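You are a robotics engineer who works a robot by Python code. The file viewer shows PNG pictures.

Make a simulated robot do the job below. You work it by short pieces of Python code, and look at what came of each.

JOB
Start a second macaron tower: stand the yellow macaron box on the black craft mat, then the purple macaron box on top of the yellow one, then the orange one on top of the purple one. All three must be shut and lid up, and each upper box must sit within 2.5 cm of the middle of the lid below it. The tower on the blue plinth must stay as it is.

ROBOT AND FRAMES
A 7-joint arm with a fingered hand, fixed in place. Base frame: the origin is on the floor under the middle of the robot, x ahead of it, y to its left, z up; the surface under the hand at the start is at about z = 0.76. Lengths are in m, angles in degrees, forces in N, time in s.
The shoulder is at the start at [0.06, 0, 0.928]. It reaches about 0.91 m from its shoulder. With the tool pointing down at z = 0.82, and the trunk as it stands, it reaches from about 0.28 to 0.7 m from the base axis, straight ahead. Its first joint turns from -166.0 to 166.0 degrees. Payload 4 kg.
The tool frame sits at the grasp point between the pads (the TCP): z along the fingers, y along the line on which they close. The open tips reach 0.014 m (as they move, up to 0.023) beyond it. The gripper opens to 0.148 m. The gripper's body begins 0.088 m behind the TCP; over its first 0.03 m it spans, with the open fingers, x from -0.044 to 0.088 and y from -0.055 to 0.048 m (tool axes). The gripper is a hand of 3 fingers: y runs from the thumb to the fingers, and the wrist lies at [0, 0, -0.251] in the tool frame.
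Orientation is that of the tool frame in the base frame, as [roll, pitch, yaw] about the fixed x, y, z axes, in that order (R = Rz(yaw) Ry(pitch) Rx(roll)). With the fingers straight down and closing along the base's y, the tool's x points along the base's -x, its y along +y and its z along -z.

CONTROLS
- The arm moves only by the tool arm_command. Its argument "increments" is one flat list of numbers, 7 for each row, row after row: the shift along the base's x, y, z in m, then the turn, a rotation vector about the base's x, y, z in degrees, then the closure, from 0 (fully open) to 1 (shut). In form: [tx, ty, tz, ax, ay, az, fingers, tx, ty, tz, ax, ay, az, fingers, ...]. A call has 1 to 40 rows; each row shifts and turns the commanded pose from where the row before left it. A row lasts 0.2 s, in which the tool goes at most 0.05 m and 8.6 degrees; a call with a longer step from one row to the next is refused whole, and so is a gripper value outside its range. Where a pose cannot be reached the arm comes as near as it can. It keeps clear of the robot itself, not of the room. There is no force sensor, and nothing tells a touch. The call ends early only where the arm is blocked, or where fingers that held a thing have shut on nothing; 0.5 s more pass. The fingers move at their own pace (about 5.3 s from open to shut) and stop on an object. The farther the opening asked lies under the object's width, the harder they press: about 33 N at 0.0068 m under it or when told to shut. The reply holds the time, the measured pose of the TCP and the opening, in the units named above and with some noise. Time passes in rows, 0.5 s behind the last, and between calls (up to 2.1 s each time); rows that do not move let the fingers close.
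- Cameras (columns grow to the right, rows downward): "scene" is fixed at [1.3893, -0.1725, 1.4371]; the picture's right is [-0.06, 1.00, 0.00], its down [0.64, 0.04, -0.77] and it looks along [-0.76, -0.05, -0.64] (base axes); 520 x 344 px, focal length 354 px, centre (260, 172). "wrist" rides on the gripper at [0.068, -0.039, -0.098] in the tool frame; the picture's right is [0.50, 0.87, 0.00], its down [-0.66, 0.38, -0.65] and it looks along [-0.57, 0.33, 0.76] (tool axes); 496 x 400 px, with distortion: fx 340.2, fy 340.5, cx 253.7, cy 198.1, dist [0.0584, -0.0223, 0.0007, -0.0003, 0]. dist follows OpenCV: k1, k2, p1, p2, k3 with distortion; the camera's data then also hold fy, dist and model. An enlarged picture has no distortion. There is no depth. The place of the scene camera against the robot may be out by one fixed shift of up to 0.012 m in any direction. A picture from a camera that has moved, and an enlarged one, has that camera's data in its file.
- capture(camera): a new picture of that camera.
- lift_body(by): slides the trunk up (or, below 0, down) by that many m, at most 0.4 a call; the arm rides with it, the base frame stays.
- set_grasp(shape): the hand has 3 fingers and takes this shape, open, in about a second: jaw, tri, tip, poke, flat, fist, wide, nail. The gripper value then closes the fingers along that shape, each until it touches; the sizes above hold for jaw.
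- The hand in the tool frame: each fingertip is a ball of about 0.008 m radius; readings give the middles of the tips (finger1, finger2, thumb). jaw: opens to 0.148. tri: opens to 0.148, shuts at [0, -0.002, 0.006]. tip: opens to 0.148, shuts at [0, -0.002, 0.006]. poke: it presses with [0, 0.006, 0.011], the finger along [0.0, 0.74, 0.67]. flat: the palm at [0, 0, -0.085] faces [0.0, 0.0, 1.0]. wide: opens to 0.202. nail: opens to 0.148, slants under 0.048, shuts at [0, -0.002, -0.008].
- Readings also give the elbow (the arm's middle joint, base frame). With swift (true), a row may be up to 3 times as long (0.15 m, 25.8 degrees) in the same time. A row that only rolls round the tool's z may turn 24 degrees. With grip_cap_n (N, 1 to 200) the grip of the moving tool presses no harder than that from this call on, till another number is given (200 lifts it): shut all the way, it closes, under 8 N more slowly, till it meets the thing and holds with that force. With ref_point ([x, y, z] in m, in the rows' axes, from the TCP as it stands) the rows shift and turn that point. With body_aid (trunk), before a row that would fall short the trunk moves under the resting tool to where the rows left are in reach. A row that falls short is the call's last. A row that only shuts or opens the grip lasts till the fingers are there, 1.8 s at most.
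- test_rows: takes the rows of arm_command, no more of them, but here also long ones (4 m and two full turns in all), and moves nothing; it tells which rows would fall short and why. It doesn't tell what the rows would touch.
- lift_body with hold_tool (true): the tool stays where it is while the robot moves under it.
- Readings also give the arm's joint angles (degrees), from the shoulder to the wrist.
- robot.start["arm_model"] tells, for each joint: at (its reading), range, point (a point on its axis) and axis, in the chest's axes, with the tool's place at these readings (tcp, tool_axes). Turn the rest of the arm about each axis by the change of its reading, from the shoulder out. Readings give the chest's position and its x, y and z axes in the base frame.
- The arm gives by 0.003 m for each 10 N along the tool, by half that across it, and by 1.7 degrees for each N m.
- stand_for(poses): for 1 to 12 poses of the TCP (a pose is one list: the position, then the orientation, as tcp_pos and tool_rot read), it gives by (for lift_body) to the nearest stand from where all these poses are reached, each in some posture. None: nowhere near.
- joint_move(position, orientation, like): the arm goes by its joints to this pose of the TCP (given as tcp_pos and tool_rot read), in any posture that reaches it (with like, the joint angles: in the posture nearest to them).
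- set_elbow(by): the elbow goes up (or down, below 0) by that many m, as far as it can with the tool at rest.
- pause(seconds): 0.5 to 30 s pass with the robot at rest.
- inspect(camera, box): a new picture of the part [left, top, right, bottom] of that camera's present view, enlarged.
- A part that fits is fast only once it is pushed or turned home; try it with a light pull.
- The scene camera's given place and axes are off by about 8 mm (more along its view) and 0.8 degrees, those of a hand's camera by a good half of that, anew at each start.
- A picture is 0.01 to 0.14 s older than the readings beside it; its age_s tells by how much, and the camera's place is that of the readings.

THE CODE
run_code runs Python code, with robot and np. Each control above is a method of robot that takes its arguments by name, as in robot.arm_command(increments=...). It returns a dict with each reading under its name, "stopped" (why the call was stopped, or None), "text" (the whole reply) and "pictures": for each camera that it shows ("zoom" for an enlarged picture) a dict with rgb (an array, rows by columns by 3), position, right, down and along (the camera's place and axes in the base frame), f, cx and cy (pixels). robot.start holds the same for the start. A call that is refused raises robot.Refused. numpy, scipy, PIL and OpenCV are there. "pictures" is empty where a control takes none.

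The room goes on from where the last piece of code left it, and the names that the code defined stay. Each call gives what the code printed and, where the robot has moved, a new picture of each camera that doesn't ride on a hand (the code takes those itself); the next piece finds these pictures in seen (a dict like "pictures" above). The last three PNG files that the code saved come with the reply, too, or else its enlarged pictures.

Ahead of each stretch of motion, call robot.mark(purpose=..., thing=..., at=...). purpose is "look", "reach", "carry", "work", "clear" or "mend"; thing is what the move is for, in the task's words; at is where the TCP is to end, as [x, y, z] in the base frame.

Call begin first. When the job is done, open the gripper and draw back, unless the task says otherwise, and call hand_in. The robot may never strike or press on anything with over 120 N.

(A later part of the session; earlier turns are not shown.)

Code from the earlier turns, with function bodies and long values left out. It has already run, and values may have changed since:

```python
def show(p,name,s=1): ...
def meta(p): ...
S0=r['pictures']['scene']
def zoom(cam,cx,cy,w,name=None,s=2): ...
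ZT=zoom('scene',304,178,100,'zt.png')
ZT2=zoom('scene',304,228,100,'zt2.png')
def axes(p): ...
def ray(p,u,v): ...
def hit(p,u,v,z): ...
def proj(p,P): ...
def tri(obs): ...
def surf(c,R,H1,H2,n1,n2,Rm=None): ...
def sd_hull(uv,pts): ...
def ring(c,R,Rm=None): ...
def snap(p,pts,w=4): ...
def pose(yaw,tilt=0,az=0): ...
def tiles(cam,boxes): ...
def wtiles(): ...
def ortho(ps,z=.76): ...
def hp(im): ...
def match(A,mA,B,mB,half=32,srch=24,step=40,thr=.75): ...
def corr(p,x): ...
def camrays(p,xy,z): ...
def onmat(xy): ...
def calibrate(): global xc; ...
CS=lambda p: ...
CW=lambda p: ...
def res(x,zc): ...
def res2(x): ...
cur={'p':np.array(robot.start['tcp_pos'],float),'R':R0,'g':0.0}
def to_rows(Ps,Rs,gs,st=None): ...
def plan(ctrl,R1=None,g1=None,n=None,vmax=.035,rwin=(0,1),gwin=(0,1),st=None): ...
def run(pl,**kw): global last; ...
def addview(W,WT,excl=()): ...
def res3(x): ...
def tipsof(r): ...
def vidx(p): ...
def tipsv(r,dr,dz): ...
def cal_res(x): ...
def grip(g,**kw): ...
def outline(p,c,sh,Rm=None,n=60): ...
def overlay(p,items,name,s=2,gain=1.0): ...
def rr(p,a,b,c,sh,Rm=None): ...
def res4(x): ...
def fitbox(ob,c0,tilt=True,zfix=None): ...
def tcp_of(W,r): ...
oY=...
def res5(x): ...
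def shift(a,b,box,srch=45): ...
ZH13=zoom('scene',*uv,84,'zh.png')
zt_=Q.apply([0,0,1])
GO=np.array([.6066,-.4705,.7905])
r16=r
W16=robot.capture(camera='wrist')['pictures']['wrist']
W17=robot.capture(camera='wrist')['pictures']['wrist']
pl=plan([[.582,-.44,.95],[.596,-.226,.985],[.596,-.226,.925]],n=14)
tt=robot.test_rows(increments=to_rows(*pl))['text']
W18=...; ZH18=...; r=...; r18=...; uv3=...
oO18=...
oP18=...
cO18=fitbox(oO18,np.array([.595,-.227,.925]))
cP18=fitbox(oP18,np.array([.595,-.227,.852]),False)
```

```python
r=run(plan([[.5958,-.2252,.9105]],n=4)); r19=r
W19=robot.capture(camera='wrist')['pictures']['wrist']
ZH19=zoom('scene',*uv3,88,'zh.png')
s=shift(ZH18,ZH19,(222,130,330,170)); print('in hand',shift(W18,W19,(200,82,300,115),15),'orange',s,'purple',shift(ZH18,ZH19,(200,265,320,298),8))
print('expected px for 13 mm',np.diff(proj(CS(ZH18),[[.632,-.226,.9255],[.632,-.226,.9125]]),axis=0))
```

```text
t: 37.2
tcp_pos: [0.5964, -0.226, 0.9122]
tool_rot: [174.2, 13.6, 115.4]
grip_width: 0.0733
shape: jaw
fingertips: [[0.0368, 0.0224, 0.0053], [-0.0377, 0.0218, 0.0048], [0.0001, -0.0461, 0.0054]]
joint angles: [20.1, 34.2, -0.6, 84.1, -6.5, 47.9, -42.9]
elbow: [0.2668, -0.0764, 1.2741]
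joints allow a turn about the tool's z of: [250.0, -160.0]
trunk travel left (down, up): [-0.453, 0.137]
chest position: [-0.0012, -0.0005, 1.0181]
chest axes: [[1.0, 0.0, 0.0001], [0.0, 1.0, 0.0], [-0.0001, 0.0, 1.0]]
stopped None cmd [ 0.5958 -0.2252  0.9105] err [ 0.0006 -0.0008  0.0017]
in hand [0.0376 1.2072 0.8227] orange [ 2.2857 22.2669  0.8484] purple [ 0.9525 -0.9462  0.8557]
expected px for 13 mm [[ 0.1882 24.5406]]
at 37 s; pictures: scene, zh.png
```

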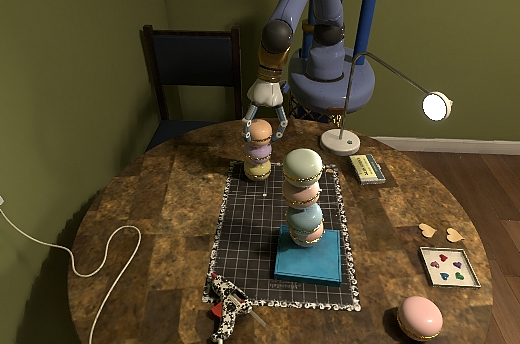

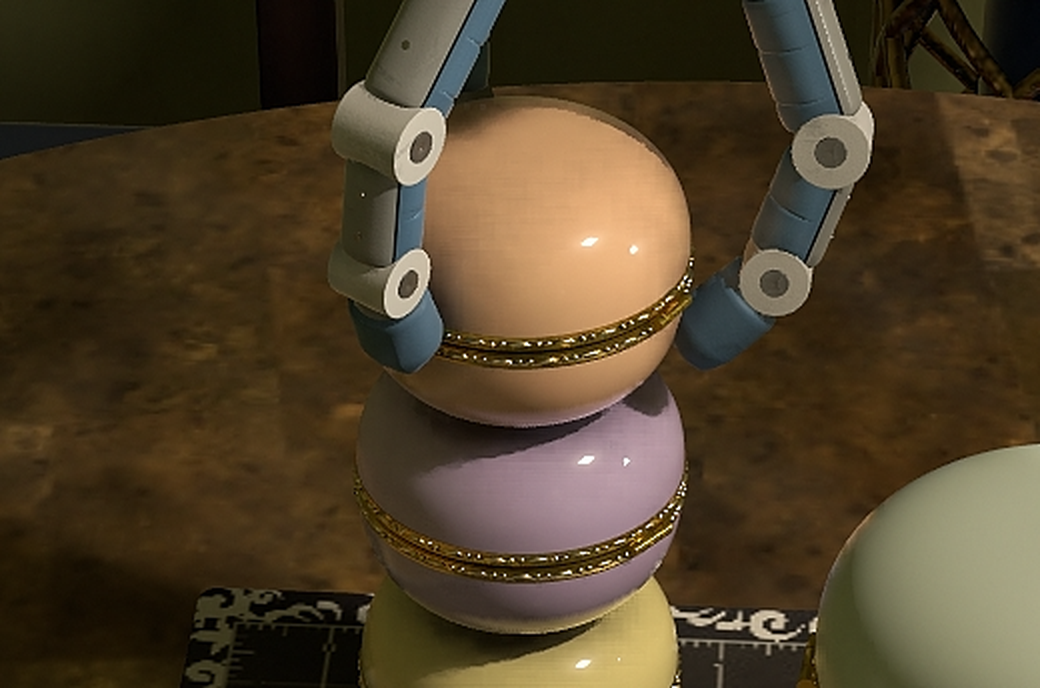

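```python
END=cur['p']-zt_*.09+[-.045,.005,.04]
robot.mark(purpose='clear',thing='orange macaron box',at=END.tolist())
r=grip(.27); r20=r
W20=robot.capture(camera='wrist')['pictures']['wrist']; show(W20,'w.png',2)
ZH20=zoom('scene',*uv3,88,'zh.png')
print('orange',shift(ZH19,ZH20,(225,152,330,192),10),'purple',shift(ZH18,ZH20,(200,265,320,298),8))
```

```text
t: 38.9
tcp_pos: [0.5967, -0.2256, 0.9102]
tool_rot: [174.2, 13.5, 115.4]
grip_width: 0.1065
shape: jaw
fingertips: [[0.0533, 0.0314, 0.0064], [-0.0538, 0.031, 0.0057], [-0.0001, -0.0616, 0.0055]]
joint angles: [20.2, 34.4, -0.6, 84.2, -6.5, 47.7, -42.9]
elbow: [0.2683, -0.0741, 1.2729]
joints allow a turn about the tool's z of: [250.0, -160.0]
trunk travel left (down, up): [-0.453, 0.137]
chest position: [-0.0011, -0.0005, 1.0181]
chest axes: [[1.0, 0.0, -0.0001], [0.0, 1.0, 0.0], [0.0001, 0.0, 1.0]]
stopped None cmd [ 0.5958 -0.2252  0.9105] err [ 0.0009 -0.0004 -0.0003]
orange [-1.874   1.1915  0.8596] purple [-0.0154 -0.0475  0.962 ]
at 39 s; pictures: scene, w.png, zh.png
```

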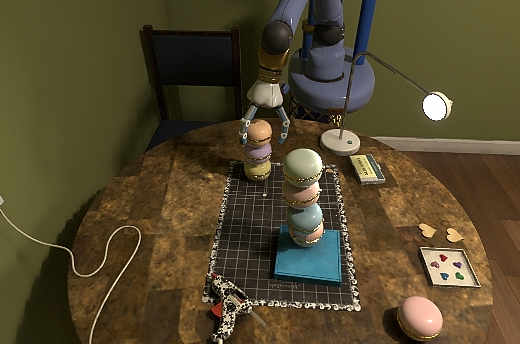

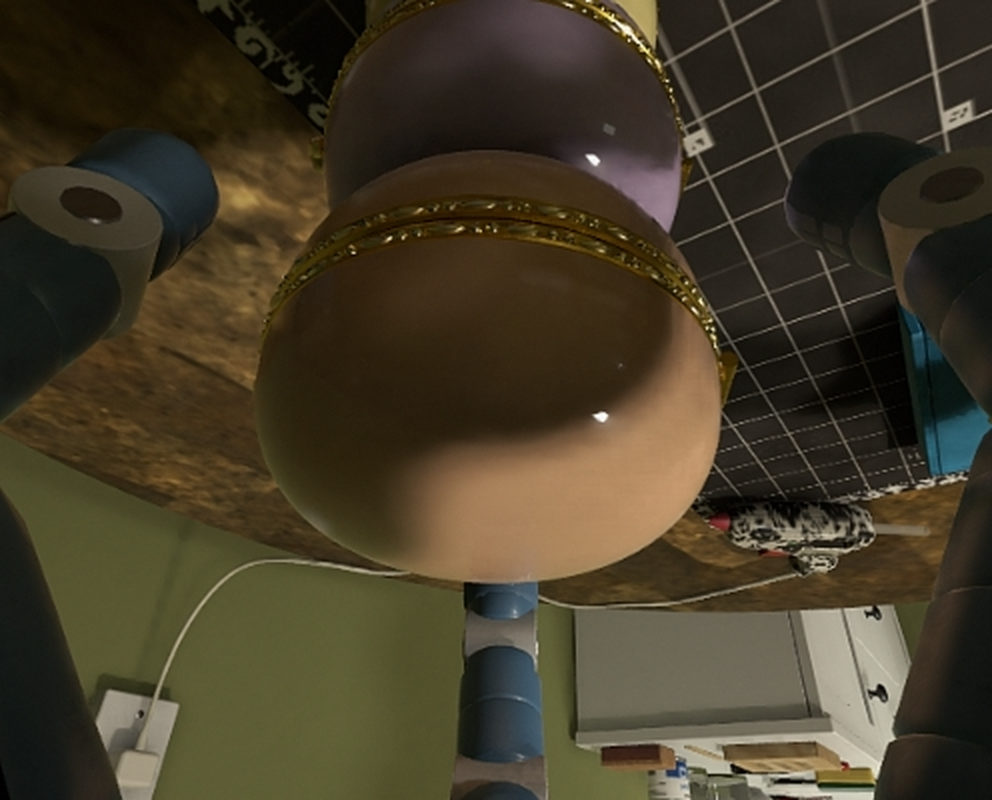

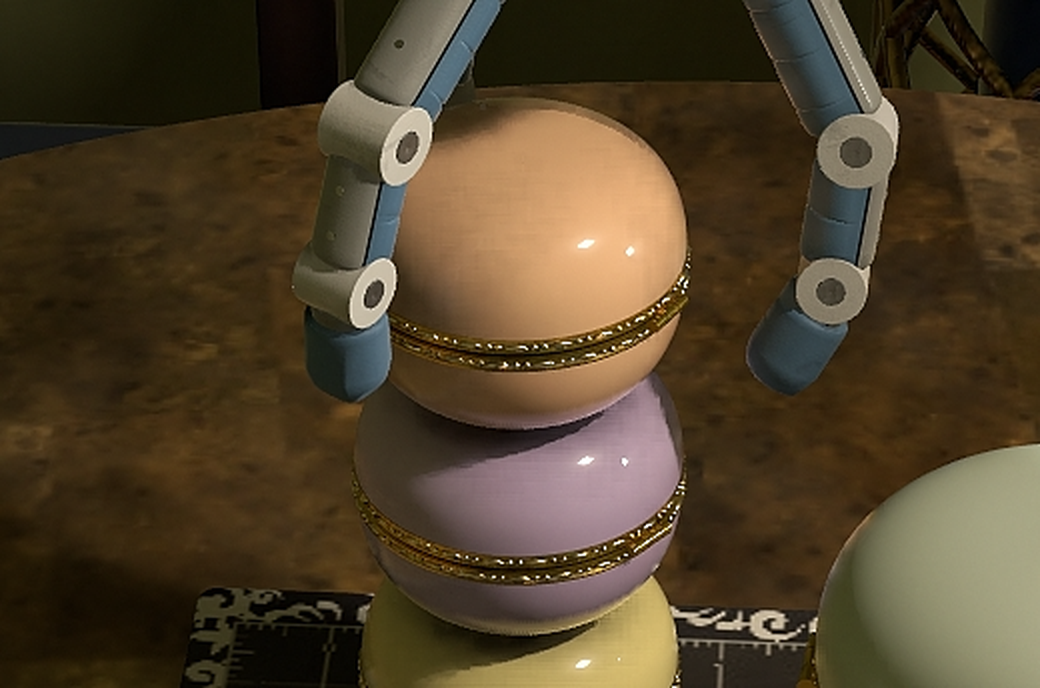

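```python
pl=plan([cur['p']+[-.004,.003,.05],cur['p']+[-.01,.008,.105],END],None,0.0,n=9)
tt=robot.test_rows(increments=to_rows(*pl))['text']; print(tt)
if tt.startswith('every'):
    r=run(pl); r21=r
    W21=robot.capture(camera='wrist')['pictures']['wrist']; show(W21,'w.png',2)
    ZH21=zoom('scene',*uv3,88)
    print('orange',shift(ZH20,ZH21,(225,152,330,192),10),'purple',shift(ZH20,ZH21,(200,265,320,298),8))
    ZTb=zoom('scene',304,178,100); ZT2b=zoom('scene',304,228,100)
    print('old tower',shift(ZT,ZTb,(160,140,360,200),8),shift(ZT,ZTb,(160,260,345,315),8),shift(ZT2,ZT2b,(180,140,360,255),8))
    u4=proj(CS(S0),[.595,-.225,.853])[0]; ZF=zoom('scene',u4[0]+10,u4[1],125,'zf.png')
```

```text
every row is in reach
fingertips at the last pose, as now bent (base frame): [[0.54, -0.146, 1.022], [0.585, -0.24, 1.047], [0.48, -0.234, 1.025]]
t: 41.0
tcp_pos: [0.5338, -0.2048, 1.0369]
tool_rot: [173.9, 13.8, 115.5]
grip_width: 0.1471
shape: jaw
fingertips: [[0.0711, 0.0415, 0.0063], [-0.0711, 0.041, 0.0061], [0.0002, -0.0822, 0.0063]]
joint angles: [20.7, 16.9, -0.3, 88.3, -5.7, 60.7, -45.0]
elbow: [0.1819, -0.0487, 1.3298]
joints allow a turn about the tool's z of: [230.0, -130.0]
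trunk travel left (down, up): [-0.453, 0.137]
chest position: [-0.0012, -0.0004, 1.0181]
chest axes: [[1.0, 0.0, 0.0001], [0.0, 1.0, -0.0001], [-0.0001, 0.0001, 1.0]]
stopped None cmd [ 0.5332 -0.205   1.0374] err [ 0.0006  0.0002 -0.0005]
orange [-0.0022 -0.0057  0.9859] purple [-0.0034 -0.0035  0.9996]
old tower [ 0.0005 -0.002   0.9991] [0.0007 0.0014 0.9997] [-0.0062  0.0006  0.9997]
at 41 s; pictures: scene, w.png, zf.png
```

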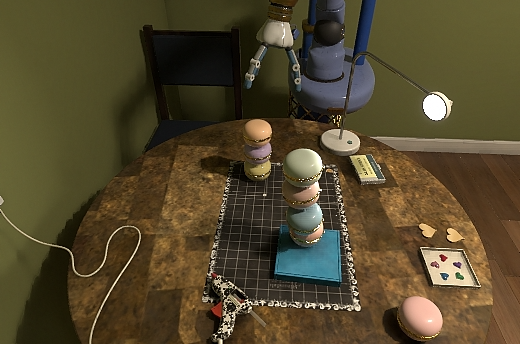

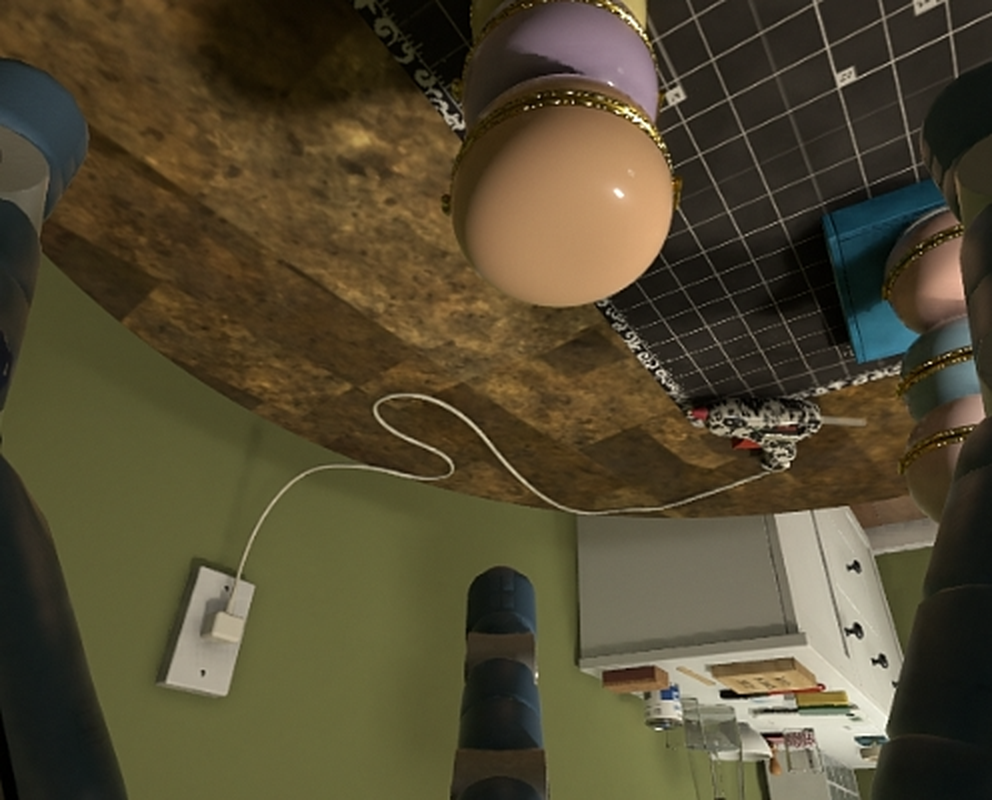

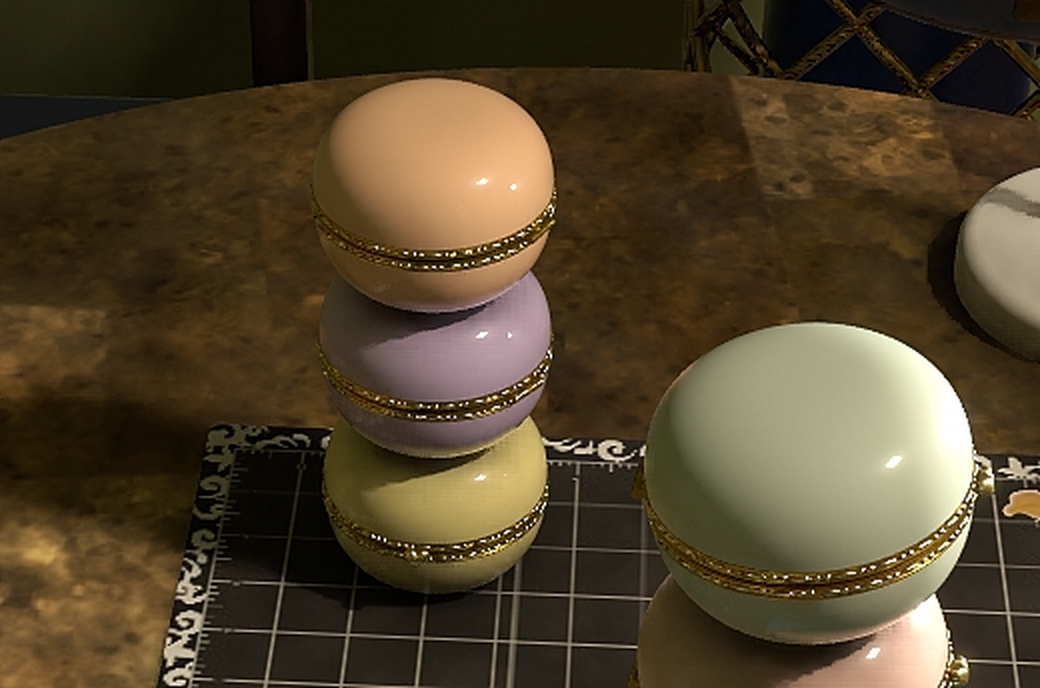

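```python
for nm,z,a,b in [('orange',.912,[(316,160),(335,118),(378,88),(435,78),(490,88),(532,118),(553,165),(530,272),(490,302),(432,313),(375,301),(335,268)],[(335,233),(380,255),(432,262),(485,255),(515,242)]),
 ('purple',.852,[(320,330),(328,300),(551,335),(543,295),(535,405),(495,444),(436,458),(378,444),(338,405)],[(340,384),(385,406),(436,412),(480,406),(512,394)]),
 ('yellow',.792,[(324,470),(332,440),(548,475),(540,440),(533,538),(495,579),(436,594),(378,579),(341,538)],[(345,523),(385,546),(445,553),(480,546),(520,526)])]:
    print(nm,fitbox([(CS(ZF),snap(ZF,np.array(a)/2.,1.5),np.array(b)/2.)],np.array([.594,-.226,z]),zfix=z))
```

```text
orange (array([ 0.5929, -0.2259,  0.912 ]), array([ 0.2976, -0.0262]), np.float64(0.2544011676647593))
purple (array([ 0.5925, -0.2256,  0.852 ]), array([ 0.6011, -0.5131]), np.float64(0.27668445457518265))
yellow (array([ 0.5931, -0.2256,  0.792 ]), array([ 1.0068, -1.1082]), np.float64(0.3485687709114657))
at 41 s; pictures: none, as the robot has not moved
```

Request:
hand_in()

```text
Handed in.
```

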